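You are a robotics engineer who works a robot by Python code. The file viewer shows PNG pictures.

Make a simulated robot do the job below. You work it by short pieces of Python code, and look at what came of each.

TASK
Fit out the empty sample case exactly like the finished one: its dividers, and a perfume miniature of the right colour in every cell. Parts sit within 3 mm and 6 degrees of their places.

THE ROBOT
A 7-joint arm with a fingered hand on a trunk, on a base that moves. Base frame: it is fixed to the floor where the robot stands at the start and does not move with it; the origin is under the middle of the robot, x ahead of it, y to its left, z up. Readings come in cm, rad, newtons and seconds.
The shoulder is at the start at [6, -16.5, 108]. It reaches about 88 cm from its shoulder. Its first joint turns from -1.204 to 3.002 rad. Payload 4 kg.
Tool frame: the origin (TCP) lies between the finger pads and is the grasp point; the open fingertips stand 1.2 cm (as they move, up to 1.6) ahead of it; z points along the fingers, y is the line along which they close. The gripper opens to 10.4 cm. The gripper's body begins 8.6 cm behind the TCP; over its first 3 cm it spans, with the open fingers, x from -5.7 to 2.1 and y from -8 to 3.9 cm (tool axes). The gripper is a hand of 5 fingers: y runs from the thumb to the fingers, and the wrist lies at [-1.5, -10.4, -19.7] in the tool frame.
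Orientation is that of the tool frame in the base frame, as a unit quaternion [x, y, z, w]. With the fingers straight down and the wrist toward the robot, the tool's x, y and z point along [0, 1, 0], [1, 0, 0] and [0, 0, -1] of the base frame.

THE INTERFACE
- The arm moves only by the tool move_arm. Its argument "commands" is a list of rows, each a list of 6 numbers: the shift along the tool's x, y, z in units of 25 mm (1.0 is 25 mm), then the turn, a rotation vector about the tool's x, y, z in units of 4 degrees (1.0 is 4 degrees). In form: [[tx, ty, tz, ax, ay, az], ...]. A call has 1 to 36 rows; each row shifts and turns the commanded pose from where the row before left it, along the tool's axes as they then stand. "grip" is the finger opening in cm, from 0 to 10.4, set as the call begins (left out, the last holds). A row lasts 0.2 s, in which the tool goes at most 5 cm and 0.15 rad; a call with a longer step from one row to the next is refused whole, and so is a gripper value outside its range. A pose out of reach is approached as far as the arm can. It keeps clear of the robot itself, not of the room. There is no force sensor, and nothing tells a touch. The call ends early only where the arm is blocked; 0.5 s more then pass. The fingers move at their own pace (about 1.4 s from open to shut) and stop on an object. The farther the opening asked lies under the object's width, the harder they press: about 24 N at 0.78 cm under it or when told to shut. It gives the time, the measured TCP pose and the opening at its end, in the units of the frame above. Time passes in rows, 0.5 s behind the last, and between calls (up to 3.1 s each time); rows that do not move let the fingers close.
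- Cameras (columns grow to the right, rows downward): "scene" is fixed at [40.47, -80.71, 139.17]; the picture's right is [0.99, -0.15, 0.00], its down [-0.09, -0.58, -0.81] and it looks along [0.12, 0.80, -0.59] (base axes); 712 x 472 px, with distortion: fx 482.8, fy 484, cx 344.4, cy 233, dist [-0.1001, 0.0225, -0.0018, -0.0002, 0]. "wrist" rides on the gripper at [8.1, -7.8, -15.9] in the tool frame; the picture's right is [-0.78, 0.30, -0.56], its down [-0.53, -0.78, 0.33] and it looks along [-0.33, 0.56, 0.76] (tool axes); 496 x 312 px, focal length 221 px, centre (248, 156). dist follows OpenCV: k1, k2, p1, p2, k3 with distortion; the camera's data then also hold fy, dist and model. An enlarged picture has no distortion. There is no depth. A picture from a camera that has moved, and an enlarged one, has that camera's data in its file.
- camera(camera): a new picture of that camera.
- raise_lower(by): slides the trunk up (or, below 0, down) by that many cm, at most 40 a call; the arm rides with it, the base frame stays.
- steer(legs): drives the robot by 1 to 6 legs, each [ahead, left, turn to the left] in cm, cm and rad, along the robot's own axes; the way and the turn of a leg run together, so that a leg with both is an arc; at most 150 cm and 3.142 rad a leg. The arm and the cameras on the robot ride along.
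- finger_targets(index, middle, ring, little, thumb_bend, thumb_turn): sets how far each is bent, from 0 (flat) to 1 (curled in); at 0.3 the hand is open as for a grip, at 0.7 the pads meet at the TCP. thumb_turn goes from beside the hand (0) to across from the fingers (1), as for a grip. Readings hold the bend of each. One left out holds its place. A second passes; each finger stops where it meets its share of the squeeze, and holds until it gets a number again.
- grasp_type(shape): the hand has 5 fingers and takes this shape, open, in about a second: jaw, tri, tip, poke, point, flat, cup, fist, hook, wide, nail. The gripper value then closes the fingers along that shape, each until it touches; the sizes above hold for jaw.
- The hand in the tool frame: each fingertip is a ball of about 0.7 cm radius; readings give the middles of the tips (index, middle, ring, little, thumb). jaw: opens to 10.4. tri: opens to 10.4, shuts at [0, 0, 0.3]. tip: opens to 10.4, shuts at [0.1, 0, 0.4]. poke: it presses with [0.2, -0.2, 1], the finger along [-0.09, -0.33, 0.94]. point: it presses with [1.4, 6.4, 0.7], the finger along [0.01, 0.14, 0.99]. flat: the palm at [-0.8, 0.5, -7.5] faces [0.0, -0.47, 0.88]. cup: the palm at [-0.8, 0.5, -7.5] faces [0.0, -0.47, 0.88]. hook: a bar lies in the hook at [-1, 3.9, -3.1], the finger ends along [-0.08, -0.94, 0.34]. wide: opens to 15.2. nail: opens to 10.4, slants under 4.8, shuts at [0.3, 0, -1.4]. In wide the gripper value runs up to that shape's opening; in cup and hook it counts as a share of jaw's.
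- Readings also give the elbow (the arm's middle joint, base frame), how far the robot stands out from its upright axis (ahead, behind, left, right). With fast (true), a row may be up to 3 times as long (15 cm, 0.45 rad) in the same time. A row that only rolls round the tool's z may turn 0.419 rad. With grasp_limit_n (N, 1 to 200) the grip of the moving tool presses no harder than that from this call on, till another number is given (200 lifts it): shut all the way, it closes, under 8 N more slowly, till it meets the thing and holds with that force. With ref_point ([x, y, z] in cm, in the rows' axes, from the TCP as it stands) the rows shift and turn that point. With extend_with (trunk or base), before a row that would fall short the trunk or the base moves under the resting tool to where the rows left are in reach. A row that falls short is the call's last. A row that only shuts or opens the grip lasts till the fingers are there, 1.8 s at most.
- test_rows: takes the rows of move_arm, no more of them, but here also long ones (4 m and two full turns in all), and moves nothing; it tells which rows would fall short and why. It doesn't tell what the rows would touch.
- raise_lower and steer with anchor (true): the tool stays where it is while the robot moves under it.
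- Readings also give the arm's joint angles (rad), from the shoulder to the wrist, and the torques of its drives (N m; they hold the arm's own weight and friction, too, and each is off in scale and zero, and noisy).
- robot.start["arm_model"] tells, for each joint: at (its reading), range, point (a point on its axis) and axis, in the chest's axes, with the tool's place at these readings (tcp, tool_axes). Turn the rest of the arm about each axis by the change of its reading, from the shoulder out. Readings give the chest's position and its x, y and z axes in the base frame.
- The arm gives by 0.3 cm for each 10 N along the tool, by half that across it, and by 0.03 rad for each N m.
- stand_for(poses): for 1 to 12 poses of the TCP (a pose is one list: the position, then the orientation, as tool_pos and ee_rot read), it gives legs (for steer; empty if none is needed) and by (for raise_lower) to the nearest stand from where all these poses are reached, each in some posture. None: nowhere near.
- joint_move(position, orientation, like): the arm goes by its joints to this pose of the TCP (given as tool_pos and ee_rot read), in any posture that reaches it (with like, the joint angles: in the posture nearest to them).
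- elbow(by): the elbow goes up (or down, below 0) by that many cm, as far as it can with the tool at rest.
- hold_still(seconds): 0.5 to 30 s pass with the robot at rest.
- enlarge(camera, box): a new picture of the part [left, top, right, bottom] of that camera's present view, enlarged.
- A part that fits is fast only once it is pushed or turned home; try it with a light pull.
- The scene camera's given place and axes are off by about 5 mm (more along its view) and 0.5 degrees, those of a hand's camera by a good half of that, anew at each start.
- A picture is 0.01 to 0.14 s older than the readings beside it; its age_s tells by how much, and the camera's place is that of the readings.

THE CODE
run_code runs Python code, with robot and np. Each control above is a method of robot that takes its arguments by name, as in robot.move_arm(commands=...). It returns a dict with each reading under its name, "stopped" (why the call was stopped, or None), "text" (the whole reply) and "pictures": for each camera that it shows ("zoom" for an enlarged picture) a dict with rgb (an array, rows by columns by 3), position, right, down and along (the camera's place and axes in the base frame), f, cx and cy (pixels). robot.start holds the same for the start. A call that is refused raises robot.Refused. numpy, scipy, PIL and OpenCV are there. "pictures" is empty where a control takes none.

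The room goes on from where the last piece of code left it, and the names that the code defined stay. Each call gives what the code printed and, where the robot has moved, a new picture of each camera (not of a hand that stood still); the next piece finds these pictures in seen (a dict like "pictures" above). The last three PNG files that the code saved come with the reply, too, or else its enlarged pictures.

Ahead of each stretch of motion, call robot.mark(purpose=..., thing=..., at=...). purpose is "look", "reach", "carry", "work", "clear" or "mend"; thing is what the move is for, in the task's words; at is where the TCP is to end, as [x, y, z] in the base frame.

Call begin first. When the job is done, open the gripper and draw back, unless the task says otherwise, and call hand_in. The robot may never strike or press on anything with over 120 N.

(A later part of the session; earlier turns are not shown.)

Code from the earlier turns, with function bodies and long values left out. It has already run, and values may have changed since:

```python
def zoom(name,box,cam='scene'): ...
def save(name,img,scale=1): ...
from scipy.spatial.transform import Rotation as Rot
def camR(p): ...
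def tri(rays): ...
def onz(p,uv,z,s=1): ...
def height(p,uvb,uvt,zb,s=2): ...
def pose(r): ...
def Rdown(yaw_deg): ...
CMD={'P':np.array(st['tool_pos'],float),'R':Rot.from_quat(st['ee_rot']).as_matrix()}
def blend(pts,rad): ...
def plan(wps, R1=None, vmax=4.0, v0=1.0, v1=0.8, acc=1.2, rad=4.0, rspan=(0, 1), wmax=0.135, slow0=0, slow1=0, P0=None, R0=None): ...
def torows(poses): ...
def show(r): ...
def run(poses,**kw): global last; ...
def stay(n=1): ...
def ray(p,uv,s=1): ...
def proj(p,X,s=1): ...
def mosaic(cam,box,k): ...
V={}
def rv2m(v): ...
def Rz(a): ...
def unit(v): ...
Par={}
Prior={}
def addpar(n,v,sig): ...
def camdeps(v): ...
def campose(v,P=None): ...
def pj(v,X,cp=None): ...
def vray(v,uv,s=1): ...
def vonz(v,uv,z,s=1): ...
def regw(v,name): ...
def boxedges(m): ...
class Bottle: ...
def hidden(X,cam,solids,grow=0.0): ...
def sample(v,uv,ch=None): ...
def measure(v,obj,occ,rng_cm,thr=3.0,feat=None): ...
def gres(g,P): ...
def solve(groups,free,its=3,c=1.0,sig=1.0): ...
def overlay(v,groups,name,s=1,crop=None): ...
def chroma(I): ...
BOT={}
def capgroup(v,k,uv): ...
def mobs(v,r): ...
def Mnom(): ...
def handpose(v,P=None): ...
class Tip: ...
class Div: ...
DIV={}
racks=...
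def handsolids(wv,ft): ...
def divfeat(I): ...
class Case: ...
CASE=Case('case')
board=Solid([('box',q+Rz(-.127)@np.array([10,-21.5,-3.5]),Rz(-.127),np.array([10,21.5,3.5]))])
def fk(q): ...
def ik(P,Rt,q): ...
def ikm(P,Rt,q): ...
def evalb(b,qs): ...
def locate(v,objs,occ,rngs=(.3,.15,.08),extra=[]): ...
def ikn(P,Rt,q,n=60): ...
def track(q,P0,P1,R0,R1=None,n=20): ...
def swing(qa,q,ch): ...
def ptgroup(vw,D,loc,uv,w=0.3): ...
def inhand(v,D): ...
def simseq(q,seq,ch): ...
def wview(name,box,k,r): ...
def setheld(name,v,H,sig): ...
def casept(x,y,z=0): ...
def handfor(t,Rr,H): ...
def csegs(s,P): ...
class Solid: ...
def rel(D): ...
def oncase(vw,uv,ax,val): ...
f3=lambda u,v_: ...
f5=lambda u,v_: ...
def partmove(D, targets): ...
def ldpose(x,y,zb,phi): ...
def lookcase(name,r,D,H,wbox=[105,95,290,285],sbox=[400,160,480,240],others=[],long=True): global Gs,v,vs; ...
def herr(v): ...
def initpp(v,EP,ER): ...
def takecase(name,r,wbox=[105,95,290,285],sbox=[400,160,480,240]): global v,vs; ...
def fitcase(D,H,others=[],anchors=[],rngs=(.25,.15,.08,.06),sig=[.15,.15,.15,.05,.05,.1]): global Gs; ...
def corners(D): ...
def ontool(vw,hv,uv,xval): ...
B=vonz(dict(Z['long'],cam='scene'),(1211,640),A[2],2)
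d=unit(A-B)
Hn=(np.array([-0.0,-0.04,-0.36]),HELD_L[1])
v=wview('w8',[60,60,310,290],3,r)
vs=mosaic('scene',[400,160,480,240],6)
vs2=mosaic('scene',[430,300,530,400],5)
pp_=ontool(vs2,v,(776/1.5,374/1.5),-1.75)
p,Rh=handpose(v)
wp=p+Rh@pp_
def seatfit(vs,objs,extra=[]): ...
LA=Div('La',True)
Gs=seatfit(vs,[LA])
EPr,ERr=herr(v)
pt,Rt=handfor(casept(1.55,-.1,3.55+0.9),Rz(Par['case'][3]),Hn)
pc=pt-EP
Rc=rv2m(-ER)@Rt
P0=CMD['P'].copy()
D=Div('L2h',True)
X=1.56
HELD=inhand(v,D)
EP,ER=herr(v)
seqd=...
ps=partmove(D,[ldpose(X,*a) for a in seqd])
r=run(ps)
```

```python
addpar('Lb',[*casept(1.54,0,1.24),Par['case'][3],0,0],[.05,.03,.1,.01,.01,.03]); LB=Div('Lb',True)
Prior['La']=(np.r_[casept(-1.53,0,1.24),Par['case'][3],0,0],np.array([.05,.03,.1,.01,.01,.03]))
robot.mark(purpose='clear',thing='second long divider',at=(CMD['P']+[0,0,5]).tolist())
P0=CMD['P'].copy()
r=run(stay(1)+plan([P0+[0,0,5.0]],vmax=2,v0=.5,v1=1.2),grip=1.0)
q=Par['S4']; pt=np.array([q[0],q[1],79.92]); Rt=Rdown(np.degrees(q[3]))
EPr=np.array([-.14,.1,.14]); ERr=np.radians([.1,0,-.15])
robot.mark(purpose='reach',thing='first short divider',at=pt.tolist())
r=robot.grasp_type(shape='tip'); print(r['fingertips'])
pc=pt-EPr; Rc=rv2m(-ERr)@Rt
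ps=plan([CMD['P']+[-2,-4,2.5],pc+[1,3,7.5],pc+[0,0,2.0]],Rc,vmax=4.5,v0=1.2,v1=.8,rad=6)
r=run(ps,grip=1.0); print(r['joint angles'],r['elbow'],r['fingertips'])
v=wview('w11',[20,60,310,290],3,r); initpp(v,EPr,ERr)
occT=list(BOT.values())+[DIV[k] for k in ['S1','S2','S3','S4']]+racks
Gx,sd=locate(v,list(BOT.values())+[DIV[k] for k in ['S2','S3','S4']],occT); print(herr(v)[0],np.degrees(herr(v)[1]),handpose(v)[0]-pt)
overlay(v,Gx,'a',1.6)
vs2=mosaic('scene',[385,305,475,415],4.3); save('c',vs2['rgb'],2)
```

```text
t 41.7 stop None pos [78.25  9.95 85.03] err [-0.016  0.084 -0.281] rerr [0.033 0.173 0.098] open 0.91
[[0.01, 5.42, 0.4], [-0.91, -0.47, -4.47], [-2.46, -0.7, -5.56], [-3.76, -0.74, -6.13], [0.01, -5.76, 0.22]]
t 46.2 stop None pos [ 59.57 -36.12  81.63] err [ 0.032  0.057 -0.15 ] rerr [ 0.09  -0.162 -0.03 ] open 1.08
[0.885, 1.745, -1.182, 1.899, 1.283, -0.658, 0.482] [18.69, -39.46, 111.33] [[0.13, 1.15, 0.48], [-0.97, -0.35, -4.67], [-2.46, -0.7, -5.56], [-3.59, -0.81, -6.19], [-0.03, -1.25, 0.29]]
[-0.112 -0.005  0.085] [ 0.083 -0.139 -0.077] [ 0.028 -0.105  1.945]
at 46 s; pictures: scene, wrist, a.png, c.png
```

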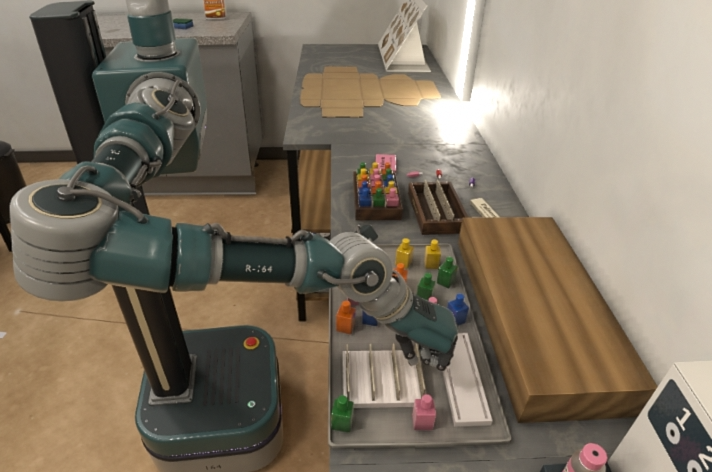

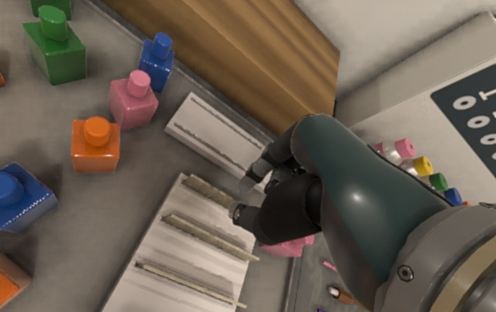

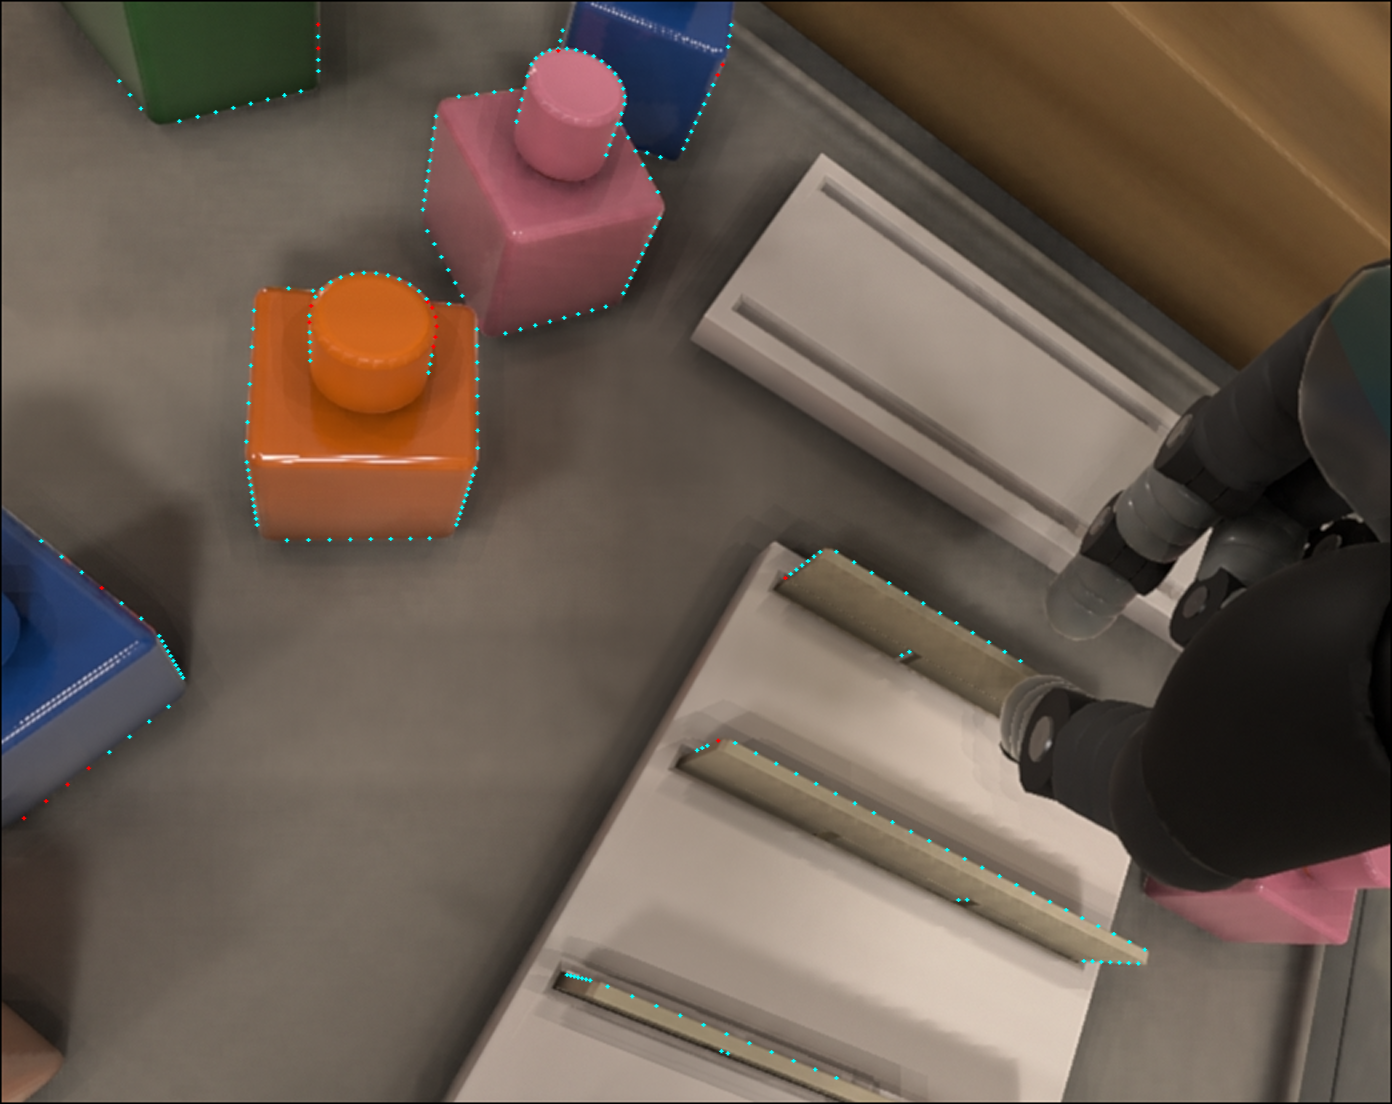

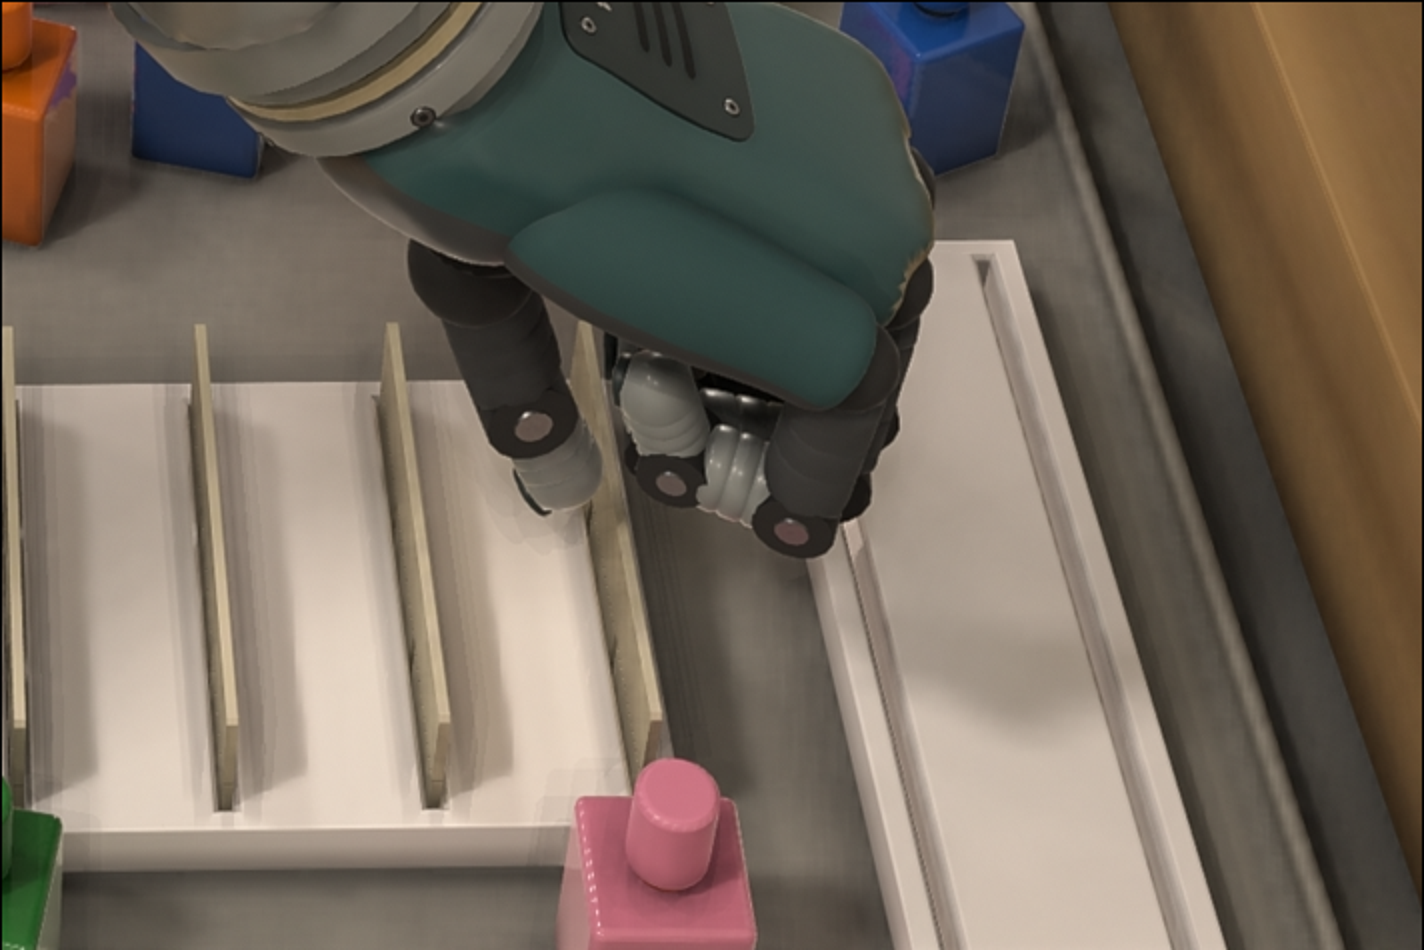

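```python
def Hfrom(pos,n):
    ex=unit(np.array(n,float)); ez=np.array([0,0,-1.]); ey=unit(np.cross(ez,ex)); return np.array(pos,float),np.array([ex,ey,np.cross(ex,ey)]).T
Hs=Hfrom([0.05,-0.08,-0.38],[.07,.99,.08]); print(Hs)
EPr,ERr=herr(v); q=Par['S4']
pt,Rt=handfor(q[:3],Rz(q[3]),Hs); pc=pt-EPr; Rc=rv2m(-ERr)@Rt
r=run(plan([pc],Rc,vmax=.8,v0=.6,v1=.5,rspan=(0,.7)))
r=run(stay(1),grip=0,grasp_limit_n=10); print(r['fingertips'])
robot.mark(purpose='carry',thing='first short divider',at=casept(0,-4.635,0.9).tolist())
r=run(plan([CMD['P']+[0,0,7.5]],vmax=2.5,v0=.7,slow0=1.0,v1=1.2)); print(r['fingertips'])
v=wview('w12',[20,60,310,290],3,r); initpp(v,EPr,ERr)
occT=list(BOT.values())+[DIV[k] for k in ['S1','S2','S3']]+racks
Gx,sd=locate(v,list(BOT.values())+[DIV[k] for k in ['S2','S3']],occT); print(herr(v)[0],np.degrees(herr(v)[1]))
vs=mosaic('scene',[385,285,475,385],4.7); vs['solids']=v['solids']
save('a',v['rgb'],1.6); save('b',vs['rgb'],2)
```

```text
(array([ 0.05, -0.08, -0.38]), array([[ 0.07 ,  0.998,  0.006],
       [ 0.994, -0.071,  0.08 ],
       [ 0.08 ,  0.   , -0.997]]))
t 47.3 stop None pos [ 59.55 -36.07  79.7 ] err [-0.059  0.071 -0.104] rerr [0.142 0.004 0.096] open 1.08
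t 48.8 stop None pos [ 59.54 -36.09  79.72] err [-0.069  0.051 -0.084] rerr [ 0.054 -0.069  0.093] open 0.01
[[0.04, 0.46, 0.37], [-1.02, -0.37, -5.26], [-2.5, -0.74, -6.11], [-3.62, -0.82, -6.73], [-0.02, -0.63, 0.18]]
t 50.3 stop None pos [ 59.74 -36.04  87.11] err [ 0.131  0.101 -0.194] rerr [ 0.054 -0.069  0.093] open 0.01
[[0.04, 0.46, 0.37], [-0.86, -0.23, -5.77], [-2.55, -0.48, -6.49], [-3.69, -0.51, -7.04], [-0.02, -0.63, 0.18]]
[-0.028  0.046 -0.125] [-0.04  -0.209  0.007]
at 50 s; pictures: scene, wrist, a.png, b.png
```

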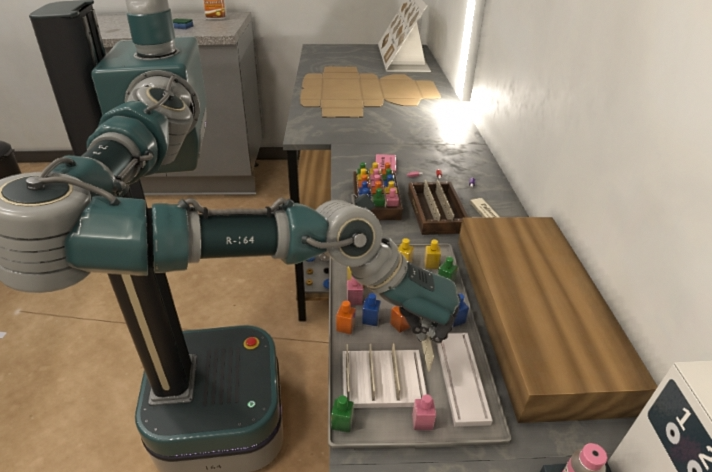

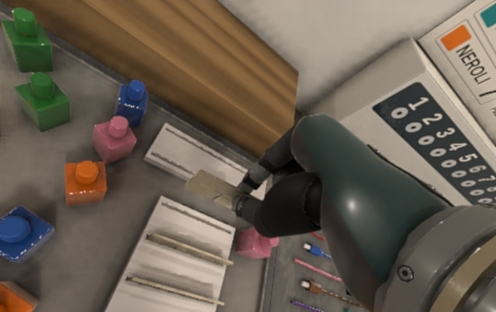

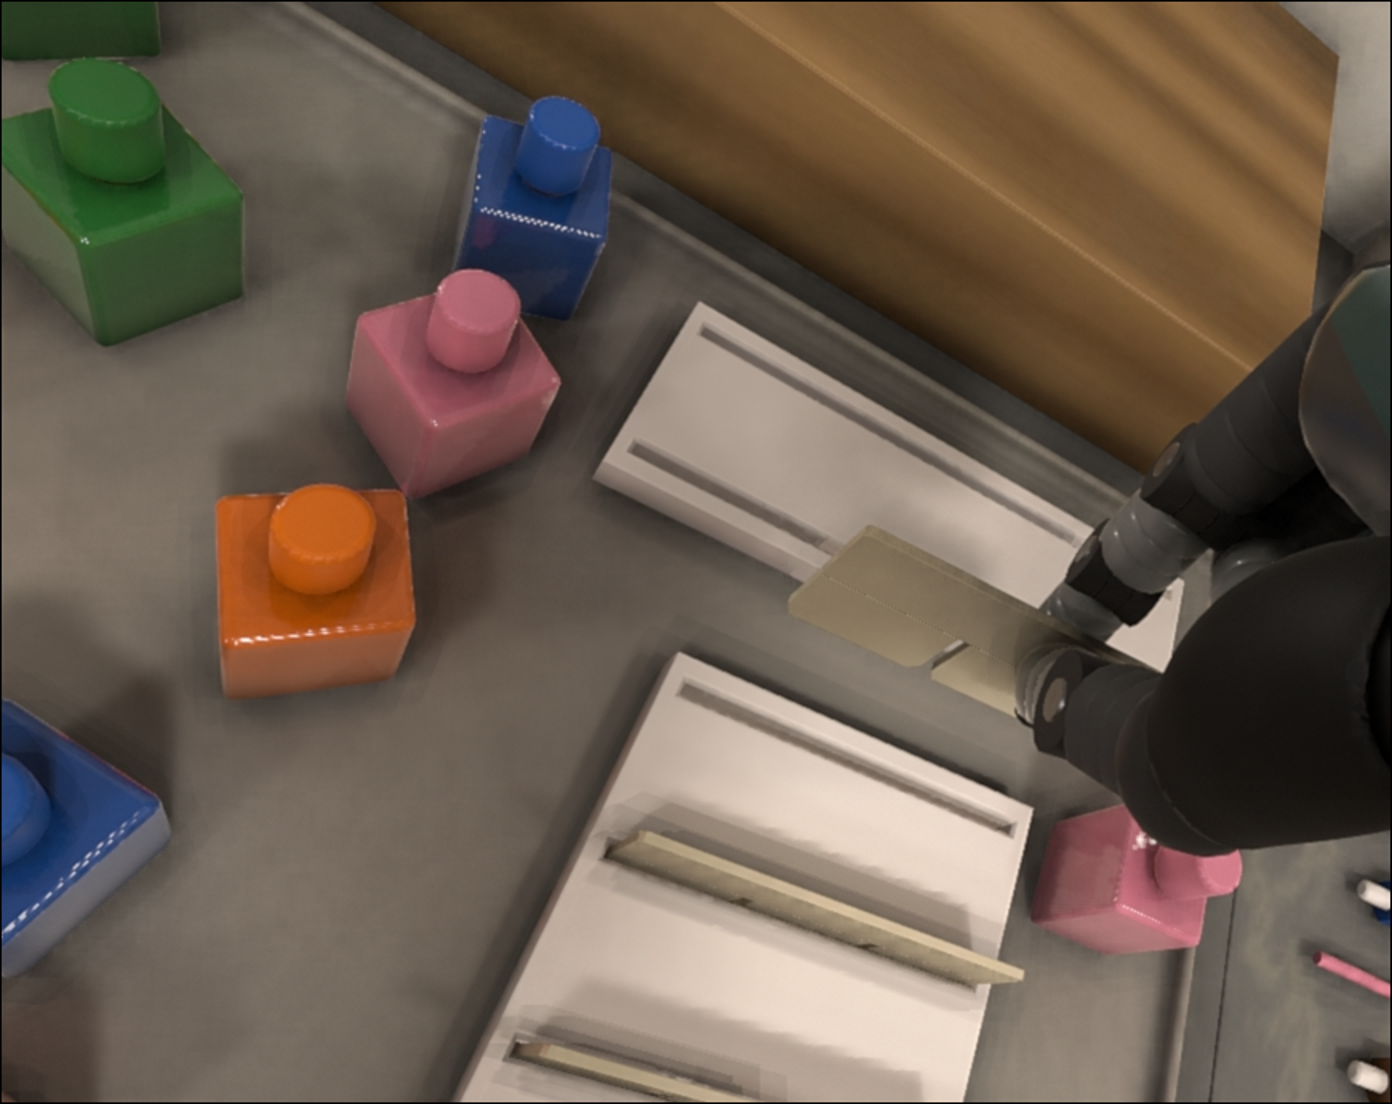

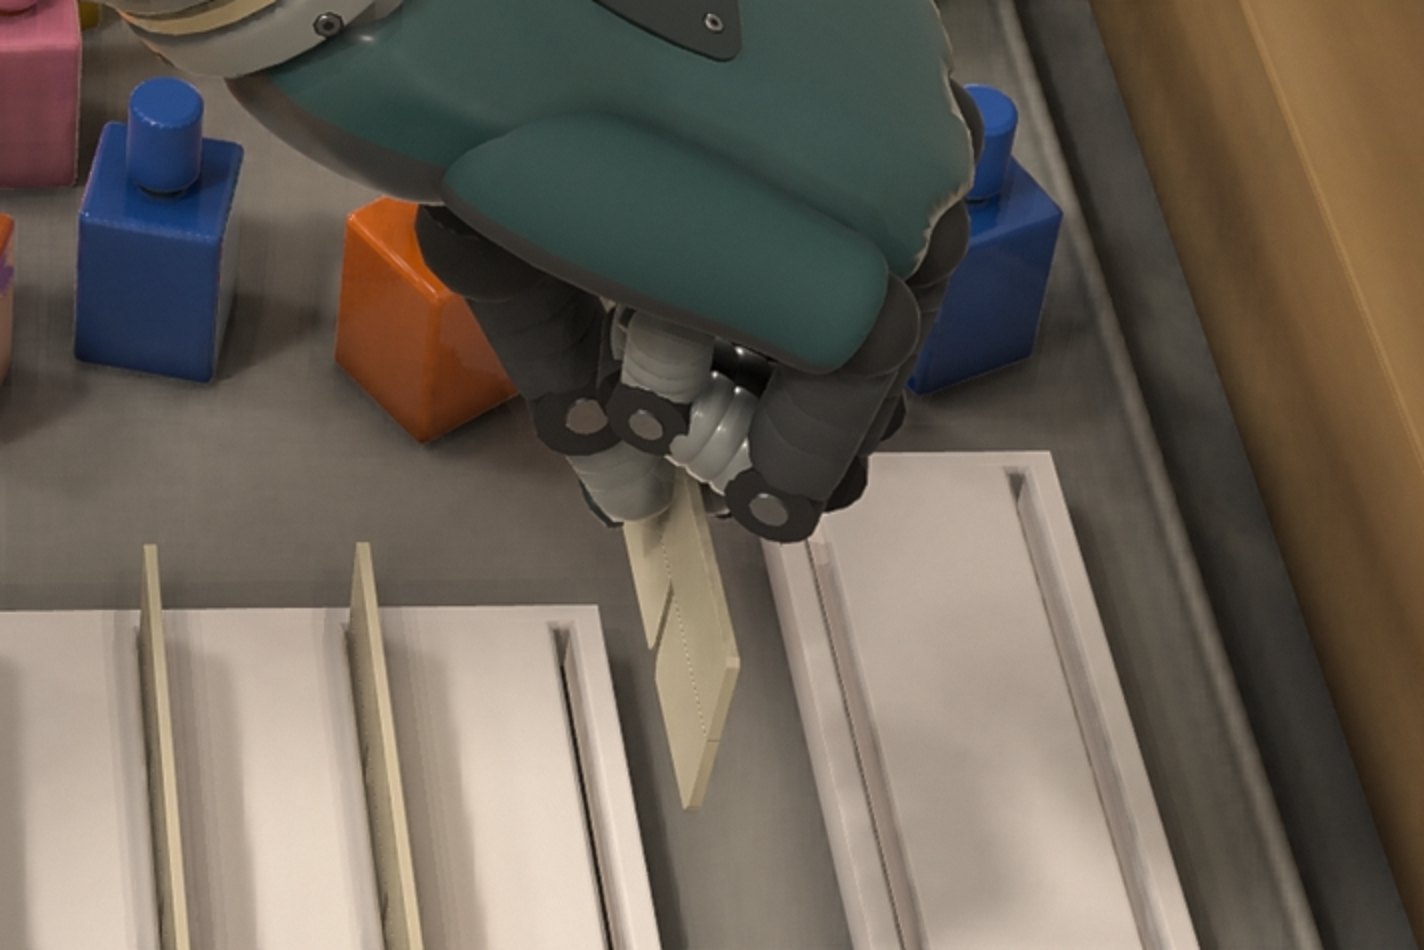

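```python
Par['sdim'][1]=Par['ldim'][1]
addpar('Sh',[0]*6,[1]*6); D=Div('Sh',False); setheld('Sh',v,Hs,[.2,.2,.2,.1,.1,.2])
for rng in(.5,.3,.15,.08,.05):
    Gh=[measure(x,D,[],rng,thr=2) for x in (v,vs)]; sd=solve(Gh,['Sh'],c=max(.7,rng*10))
print(np.degrees(Par['Sh'][3:]),sd); HELD=inhand(v,D); print(HELD)
overlay(v,Gh,'a',4,[470,300,740,480]); overlay(vs,Gh,'b',4,[270,200,420,420])
EP,ER=herr(V['w9'])
def sdpose(x,y,zb,phi=0):
    Rr=Rz(Par['case'][3]+np.pi/2)@rv2m([np.radians(phi),0,0]); return casept(x,y,zb)+Rr[:,2]*Par['sdim'][1],Rr
pt,Rt=handfor(*sdpose(0,-4.635,1.25+0.8),HELD); pc=pt-EP; Rc=rv2m(-ER)@Rt; print(pc)
ps=plan([pc+[-2,-6,4],pc],Rc,vmax=4.5,v0=1.2,v1=.6,rad=6,rspan=(0,.93))
print(len(ps),robot.test_rows(commands=torows(ps))['text'])
qq=np.array(r['joint angles']); ch=np.array([15.17,10.5,108.1])
for p,Rr in ps: qq,e=ikn(p-ch,Rr,qq); print(np.round(p,1),np.round(qq,2),np.round(fk(qq)[2][3]+ch))
```

```text
[-6.499 -0.171  3.983] {'Sh': array([0.015, 0.012, 0.03 , 0.004, 0.007, 0.003])}
(array([ 0.085,  0.158, -0.437]), array([[ 0.083,  0.996,  0.013],
       [ 0.985, -0.084,  0.15 ],
       [ 0.151, -0.   , -0.989]]))
[76.455  5.427 84.454]
16 every row is in reach
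fingertips at the last pose, as now bent (base frame): [[76.5, 6.0, 84.1], [77.3, 4.2, 90.1], [78.8, 3.6, 90.7], [80.0, 3.3, 91.2], [76.4, 4.9, 84.1]]
[ 60.3 -34.6  87.4] [ 1.01  1.78 -1.17  1.99  1.25 -0.74  0.58] [ 17. -39. 112.]
[ 61.3 -32.   87.4] [ 1.02  1.74 -1.15  2.    1.25 -0.76  0.54] [ 18. -39. 111.]
[ 62.8 -28.6  87.5] [ 1.03  1.67 -1.13  2.01  1.3  -0.77  0.45] [ 20. -40. 110.]
[ 64.  -25.5  87.6] [ 1.03  1.61 -1.11  1.99  1.36 -0.78  0.32] [ 22. -40. 109.]
[ 65.2 -22.7  87.7] [ 1.05  1.54 -1.1   1.97  1.43 -0.79  0.19] [ 24. -40. 108.]
[ 66.3 -20.1  87.8] [ 1.06  1.47 -1.08  1.94  1.51 -0.82  0.04] [ 26. -39. 107.]
[ 67.4 -17.6  87.9] [ 1.08  1.39 -1.07  1.89  1.59 -0.85 -0.1 ] [ 28. -39. 105.]
[ 68.4 -15.   88. ] [ 1.09  1.31 -1.07  1.84  1.66 -0.9  -0.24] [ 31. -38. 104.]
[ 69.5 -12.5  88.1] [ 1.11  1.22 -1.06  1.78  1.72 -0.95 -0.37] [ 33. -37. 103.]
[70.6 -9.8 88.2] [ 1.13  1.13 -1.06  1.71  1.77 -1.01 -0.49] [ 36. -36. 102.]
[71.8 -7.  88.2] [ 1.16  1.03 -1.06  1.63  1.81 -1.08 -0.6 ] [ 39. -34. 102.]
[73.1 -3.8 88.2] [ 1.19  0.91 -1.06  1.54  1.84 -1.14 -0.71] [ 42. -31. 101.]
[74.5 -0.2 87.4] [ 1.21  0.78 -1.08  1.42  1.86 -1.2  -0.83] [ 45. -28. 100.]
[75.5  2.7 86.2] [ 1.21  0.68 -1.09  1.33  1.86 -1.22 -0.91] [ 47. -26.  99.]
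[76.2  4.5 85.1] [ 1.21  0.64 -1.11  1.3   1.84 -1.2  -0.91] [ 48. -24.  99.]
[76.5  5.4 84.5] [ 1.21  0.61 -1.11  1.28  1.83 -1.19 -0.91] [ 48. -24.  99.]
at 50 s; pictures: scene, wrist, a.png, b.png
```

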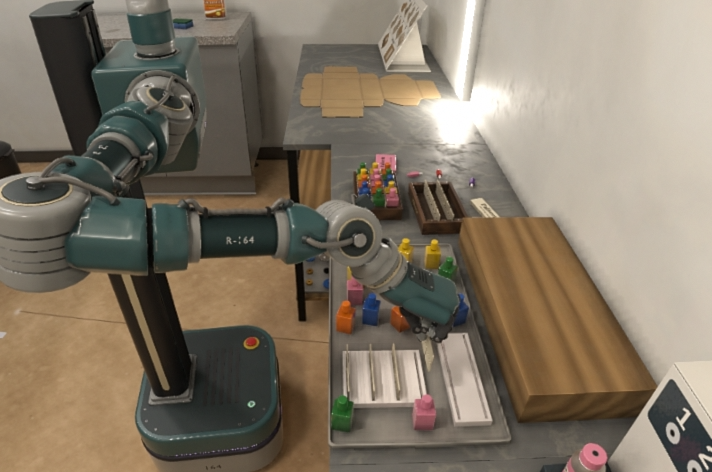

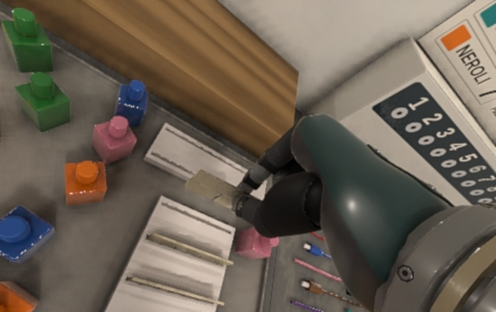

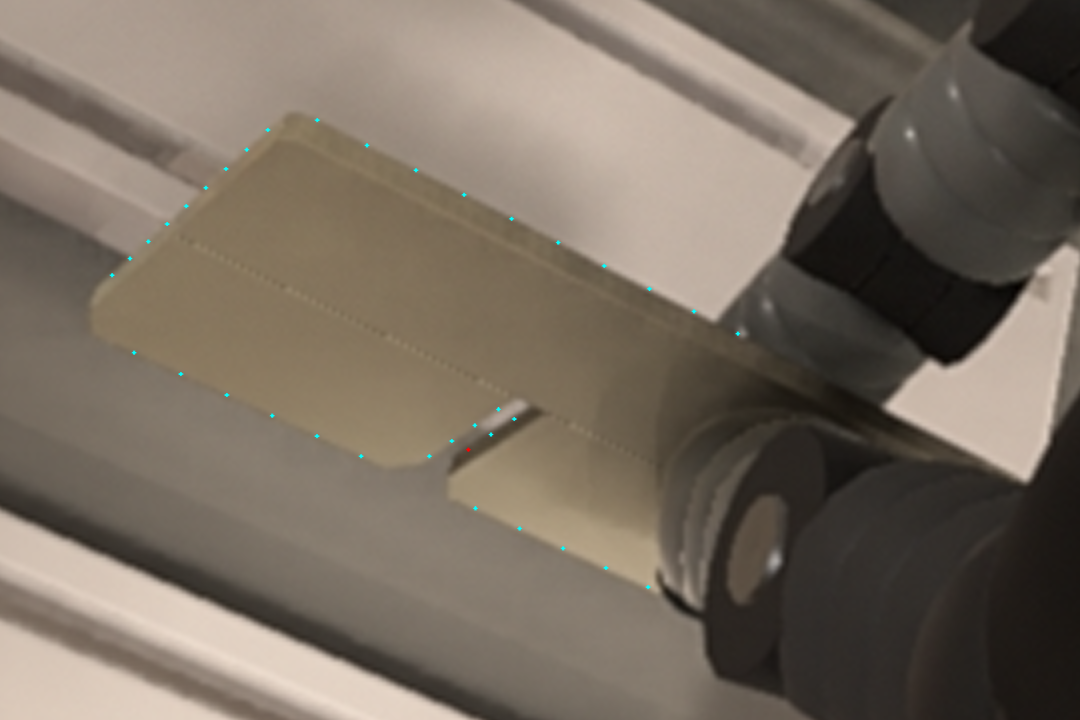

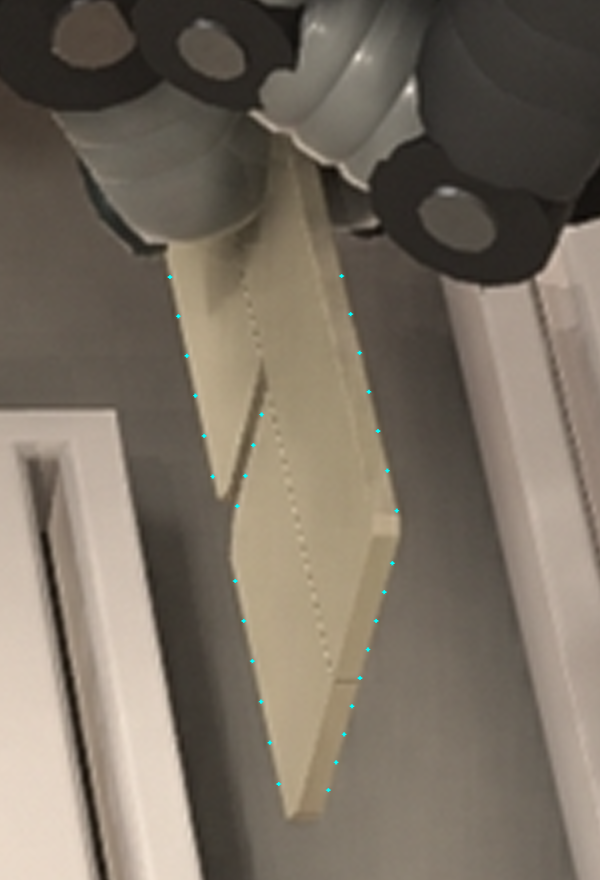

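```python
ps=plan([pc+[-2.5,-5,4.5],pc],Rc,vmax=4.5,v0=1.2,v1=.6,rad=6,rspan=(0,.93))
r=run(ps); print(r['joint angles'],r['elbow'],r['fingertips'])
takecase('w13',r,wbox=[100,60,320,290]); fitcase(D,HELD,anchors=[LA,LB],others=[LA,LB],rngs=(.5,.3,.15,.08,.06)); corners(D)
```

```text
t 53.9 stop None pos [76.42  5.41 84.44] err [-0.035 -0.017 -0.014] rerr [-0.115 -0.14  -0.145] open 0.01
[1.201, 0.623, -1.108, 1.312, 1.815, -1.182, -0.888] [48.18, -23.71, 98.62] [[0.04, 0.46, 0.37], [-0.86, -0.23, -5.77], [-2.55, -0.48, -6.49], [-3.69, -0.51, -7.04], [-0.02, -0.63, 0.18]]
case [76.62   9.819 79.518 -0.08 ] herr [-0.313 -0.133  0.179] [ 0.005 -0.097 -0.131]
rel (array([-0.178, -4.431,  5.555]), array([-0.718,  0.582, 90.39 ])) sd [0.017 0.035 0.026 0.005 0.005 0.005] inhand [ 0.076  0.177 -0.418] [-0.017  0.755  0.441]
La (array([-1.517,  0.07 ,  1.272]), array([-0.067,  0.692, -0.047]))
Lb (array([1.529, 0.076, 1.272]), array([-0.021,  0.279, -0.033]))
corner [ 4.319 -4.451  2.027]
corner [-4.664 -4.512  2.014]
at 54 s; pictures: scene, wrist, a.png, b.png
```

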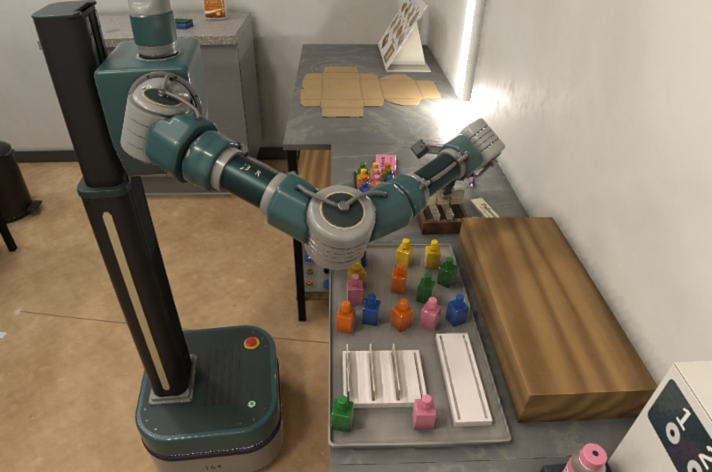

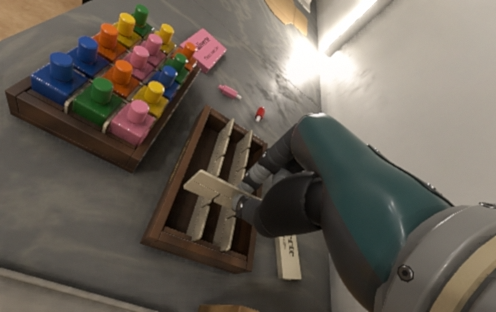

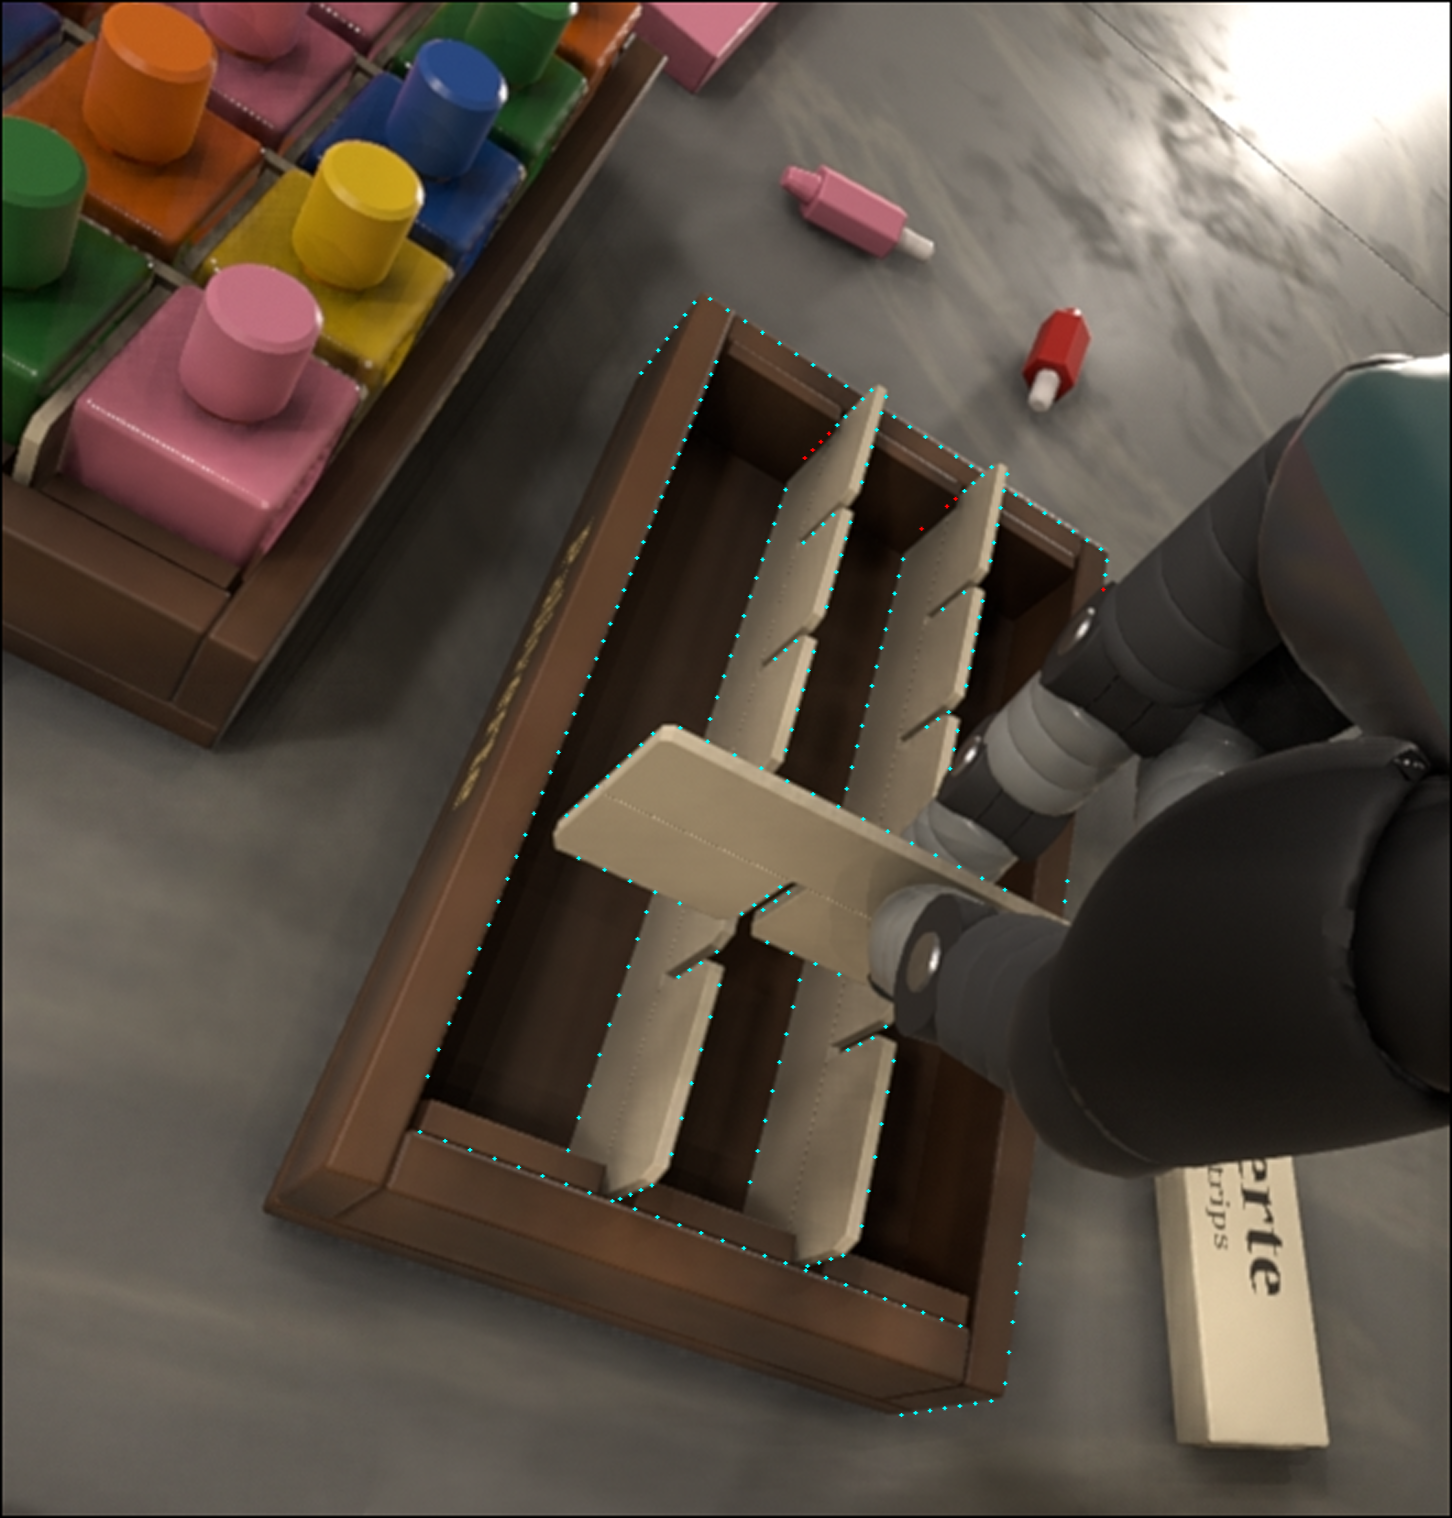

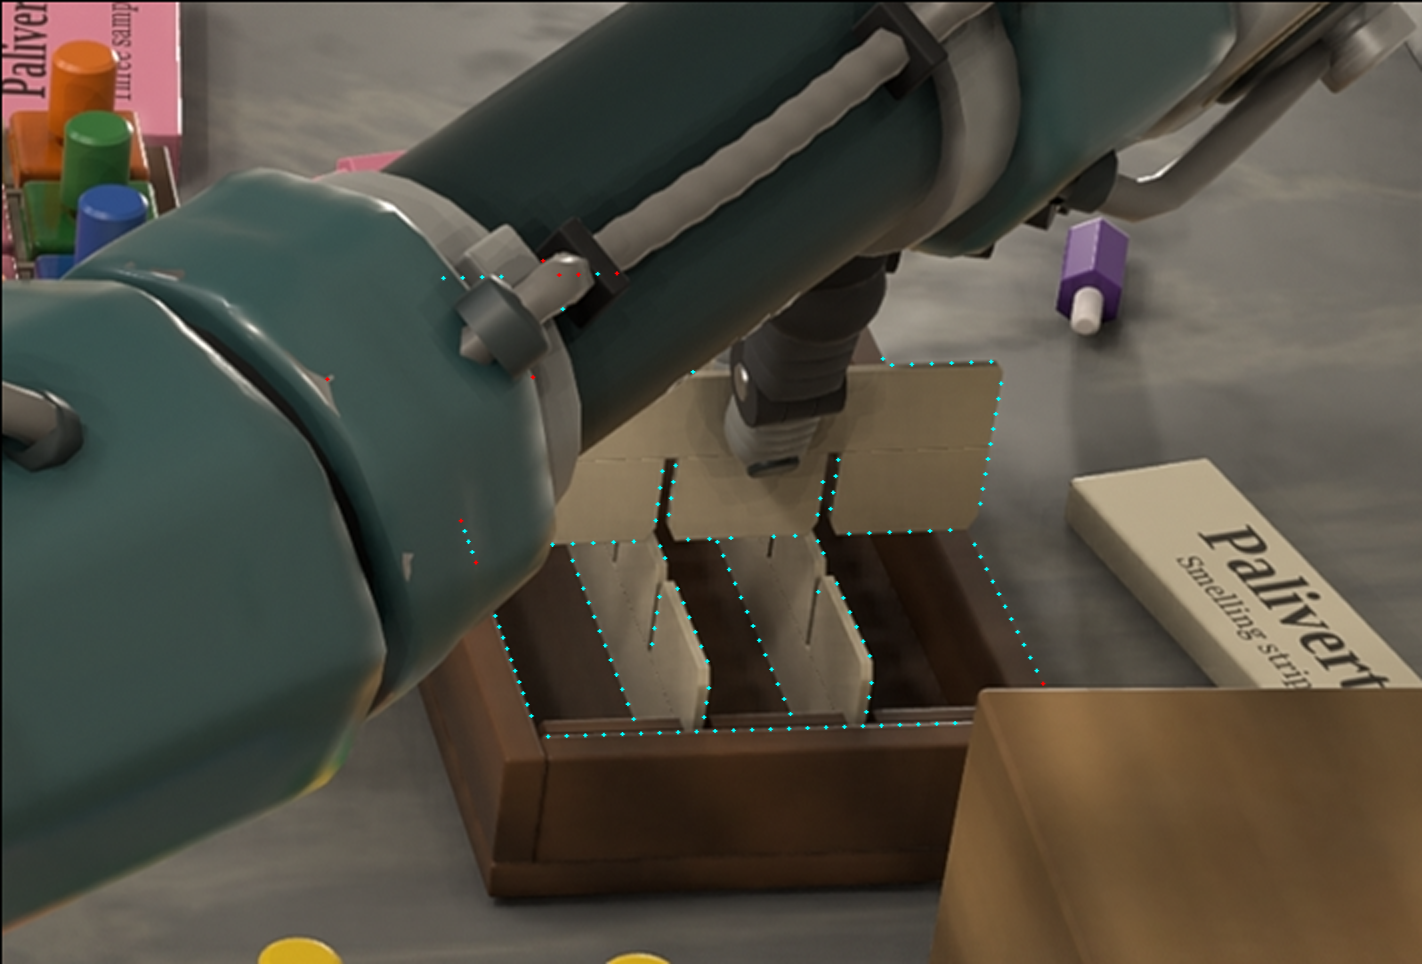

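```python
def gridoff(): return (rel(LA)[0][:2]+rel(LB)[0][:2])/2
def insert_short(D,yk,zend=-2.36):
    g=gridoff(); x,y=g[0],g[1]+yk
    t,Rr=D.pose(Par); q=Par['case']; b=Rz(-q[3])@(t-Rr[:,2]*Par['sdim'][1]-q[:3]); print('bottom',b,'target',x,y)
    zs=[(b[2]+1.5)/2,1.5,1.25,.95,.5,.1,-.25,-.8,-1.4,-1.9,-2.2,zend]
    T=[sdpose(x,y,z) for z in zs]
    t1,R1=T[0]; T[0]=(np.r_[(t1[:2]*2+t[:2])/3,t1[2]],Rot.from_matrix([R1,R1,Rr]).mean().as_matrix())
    return partmove(D,T)
HELD=inhand(v,D); EP,ER=herr(v)
ps=insert_short(D,-4.635)
r=run(ps); print(r['fingertips'])
takecase('w14',r,wbox=[100,60,320,290]); fitcase(D,HELD,anchors=[LA,LB],others=[LA,LB],rngs=(.3,.15,.08,.06)); corners(D)
```

```text
bottom [-0.172 -4.482  2.021] target 0.00573533684533134 -4.562021348782207
t 56.6 stop None pos [76.54  5.3  80.11] err [-0.087  0.012  0.036] rerr [ 0.315 -0.265  0.235] open 0.01
[[0.4, 0.53, 0.45], [-0.86, -0.23, -5.77], [-2.55, -0.48, -6.49], [-3.69, -0.51, -7.04], [0.13, -0.62, 0.31]]
case [76.616  9.861 79.518 -0.081] herr [-0.192 -0.149  0.257] [ 0.066 -0.236  0.043]
rel (array([ 0.01 , -4.575,  1.196]), array([ 0.062, -0.678, 91.63 ])) sd [0.027 0.06  0.068 0.007 0.011 0.007] inhand [ 0.207  0.189 -0.355] [-0.255 -0.398  1.397]
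La (array([-1.536,  0.005,  1.228]), array([-0.022,  0.227,  0.004]))
Lb (array([1.528, 0.012, 1.291]), array([0.048, 0.649, 0.101]))
corner [ 4.523 -4.418 -2.308]
corner [-4.456 -4.674 -2.37 ]
at 57 s; pictures: scene, wrist, a.png, b.png
```

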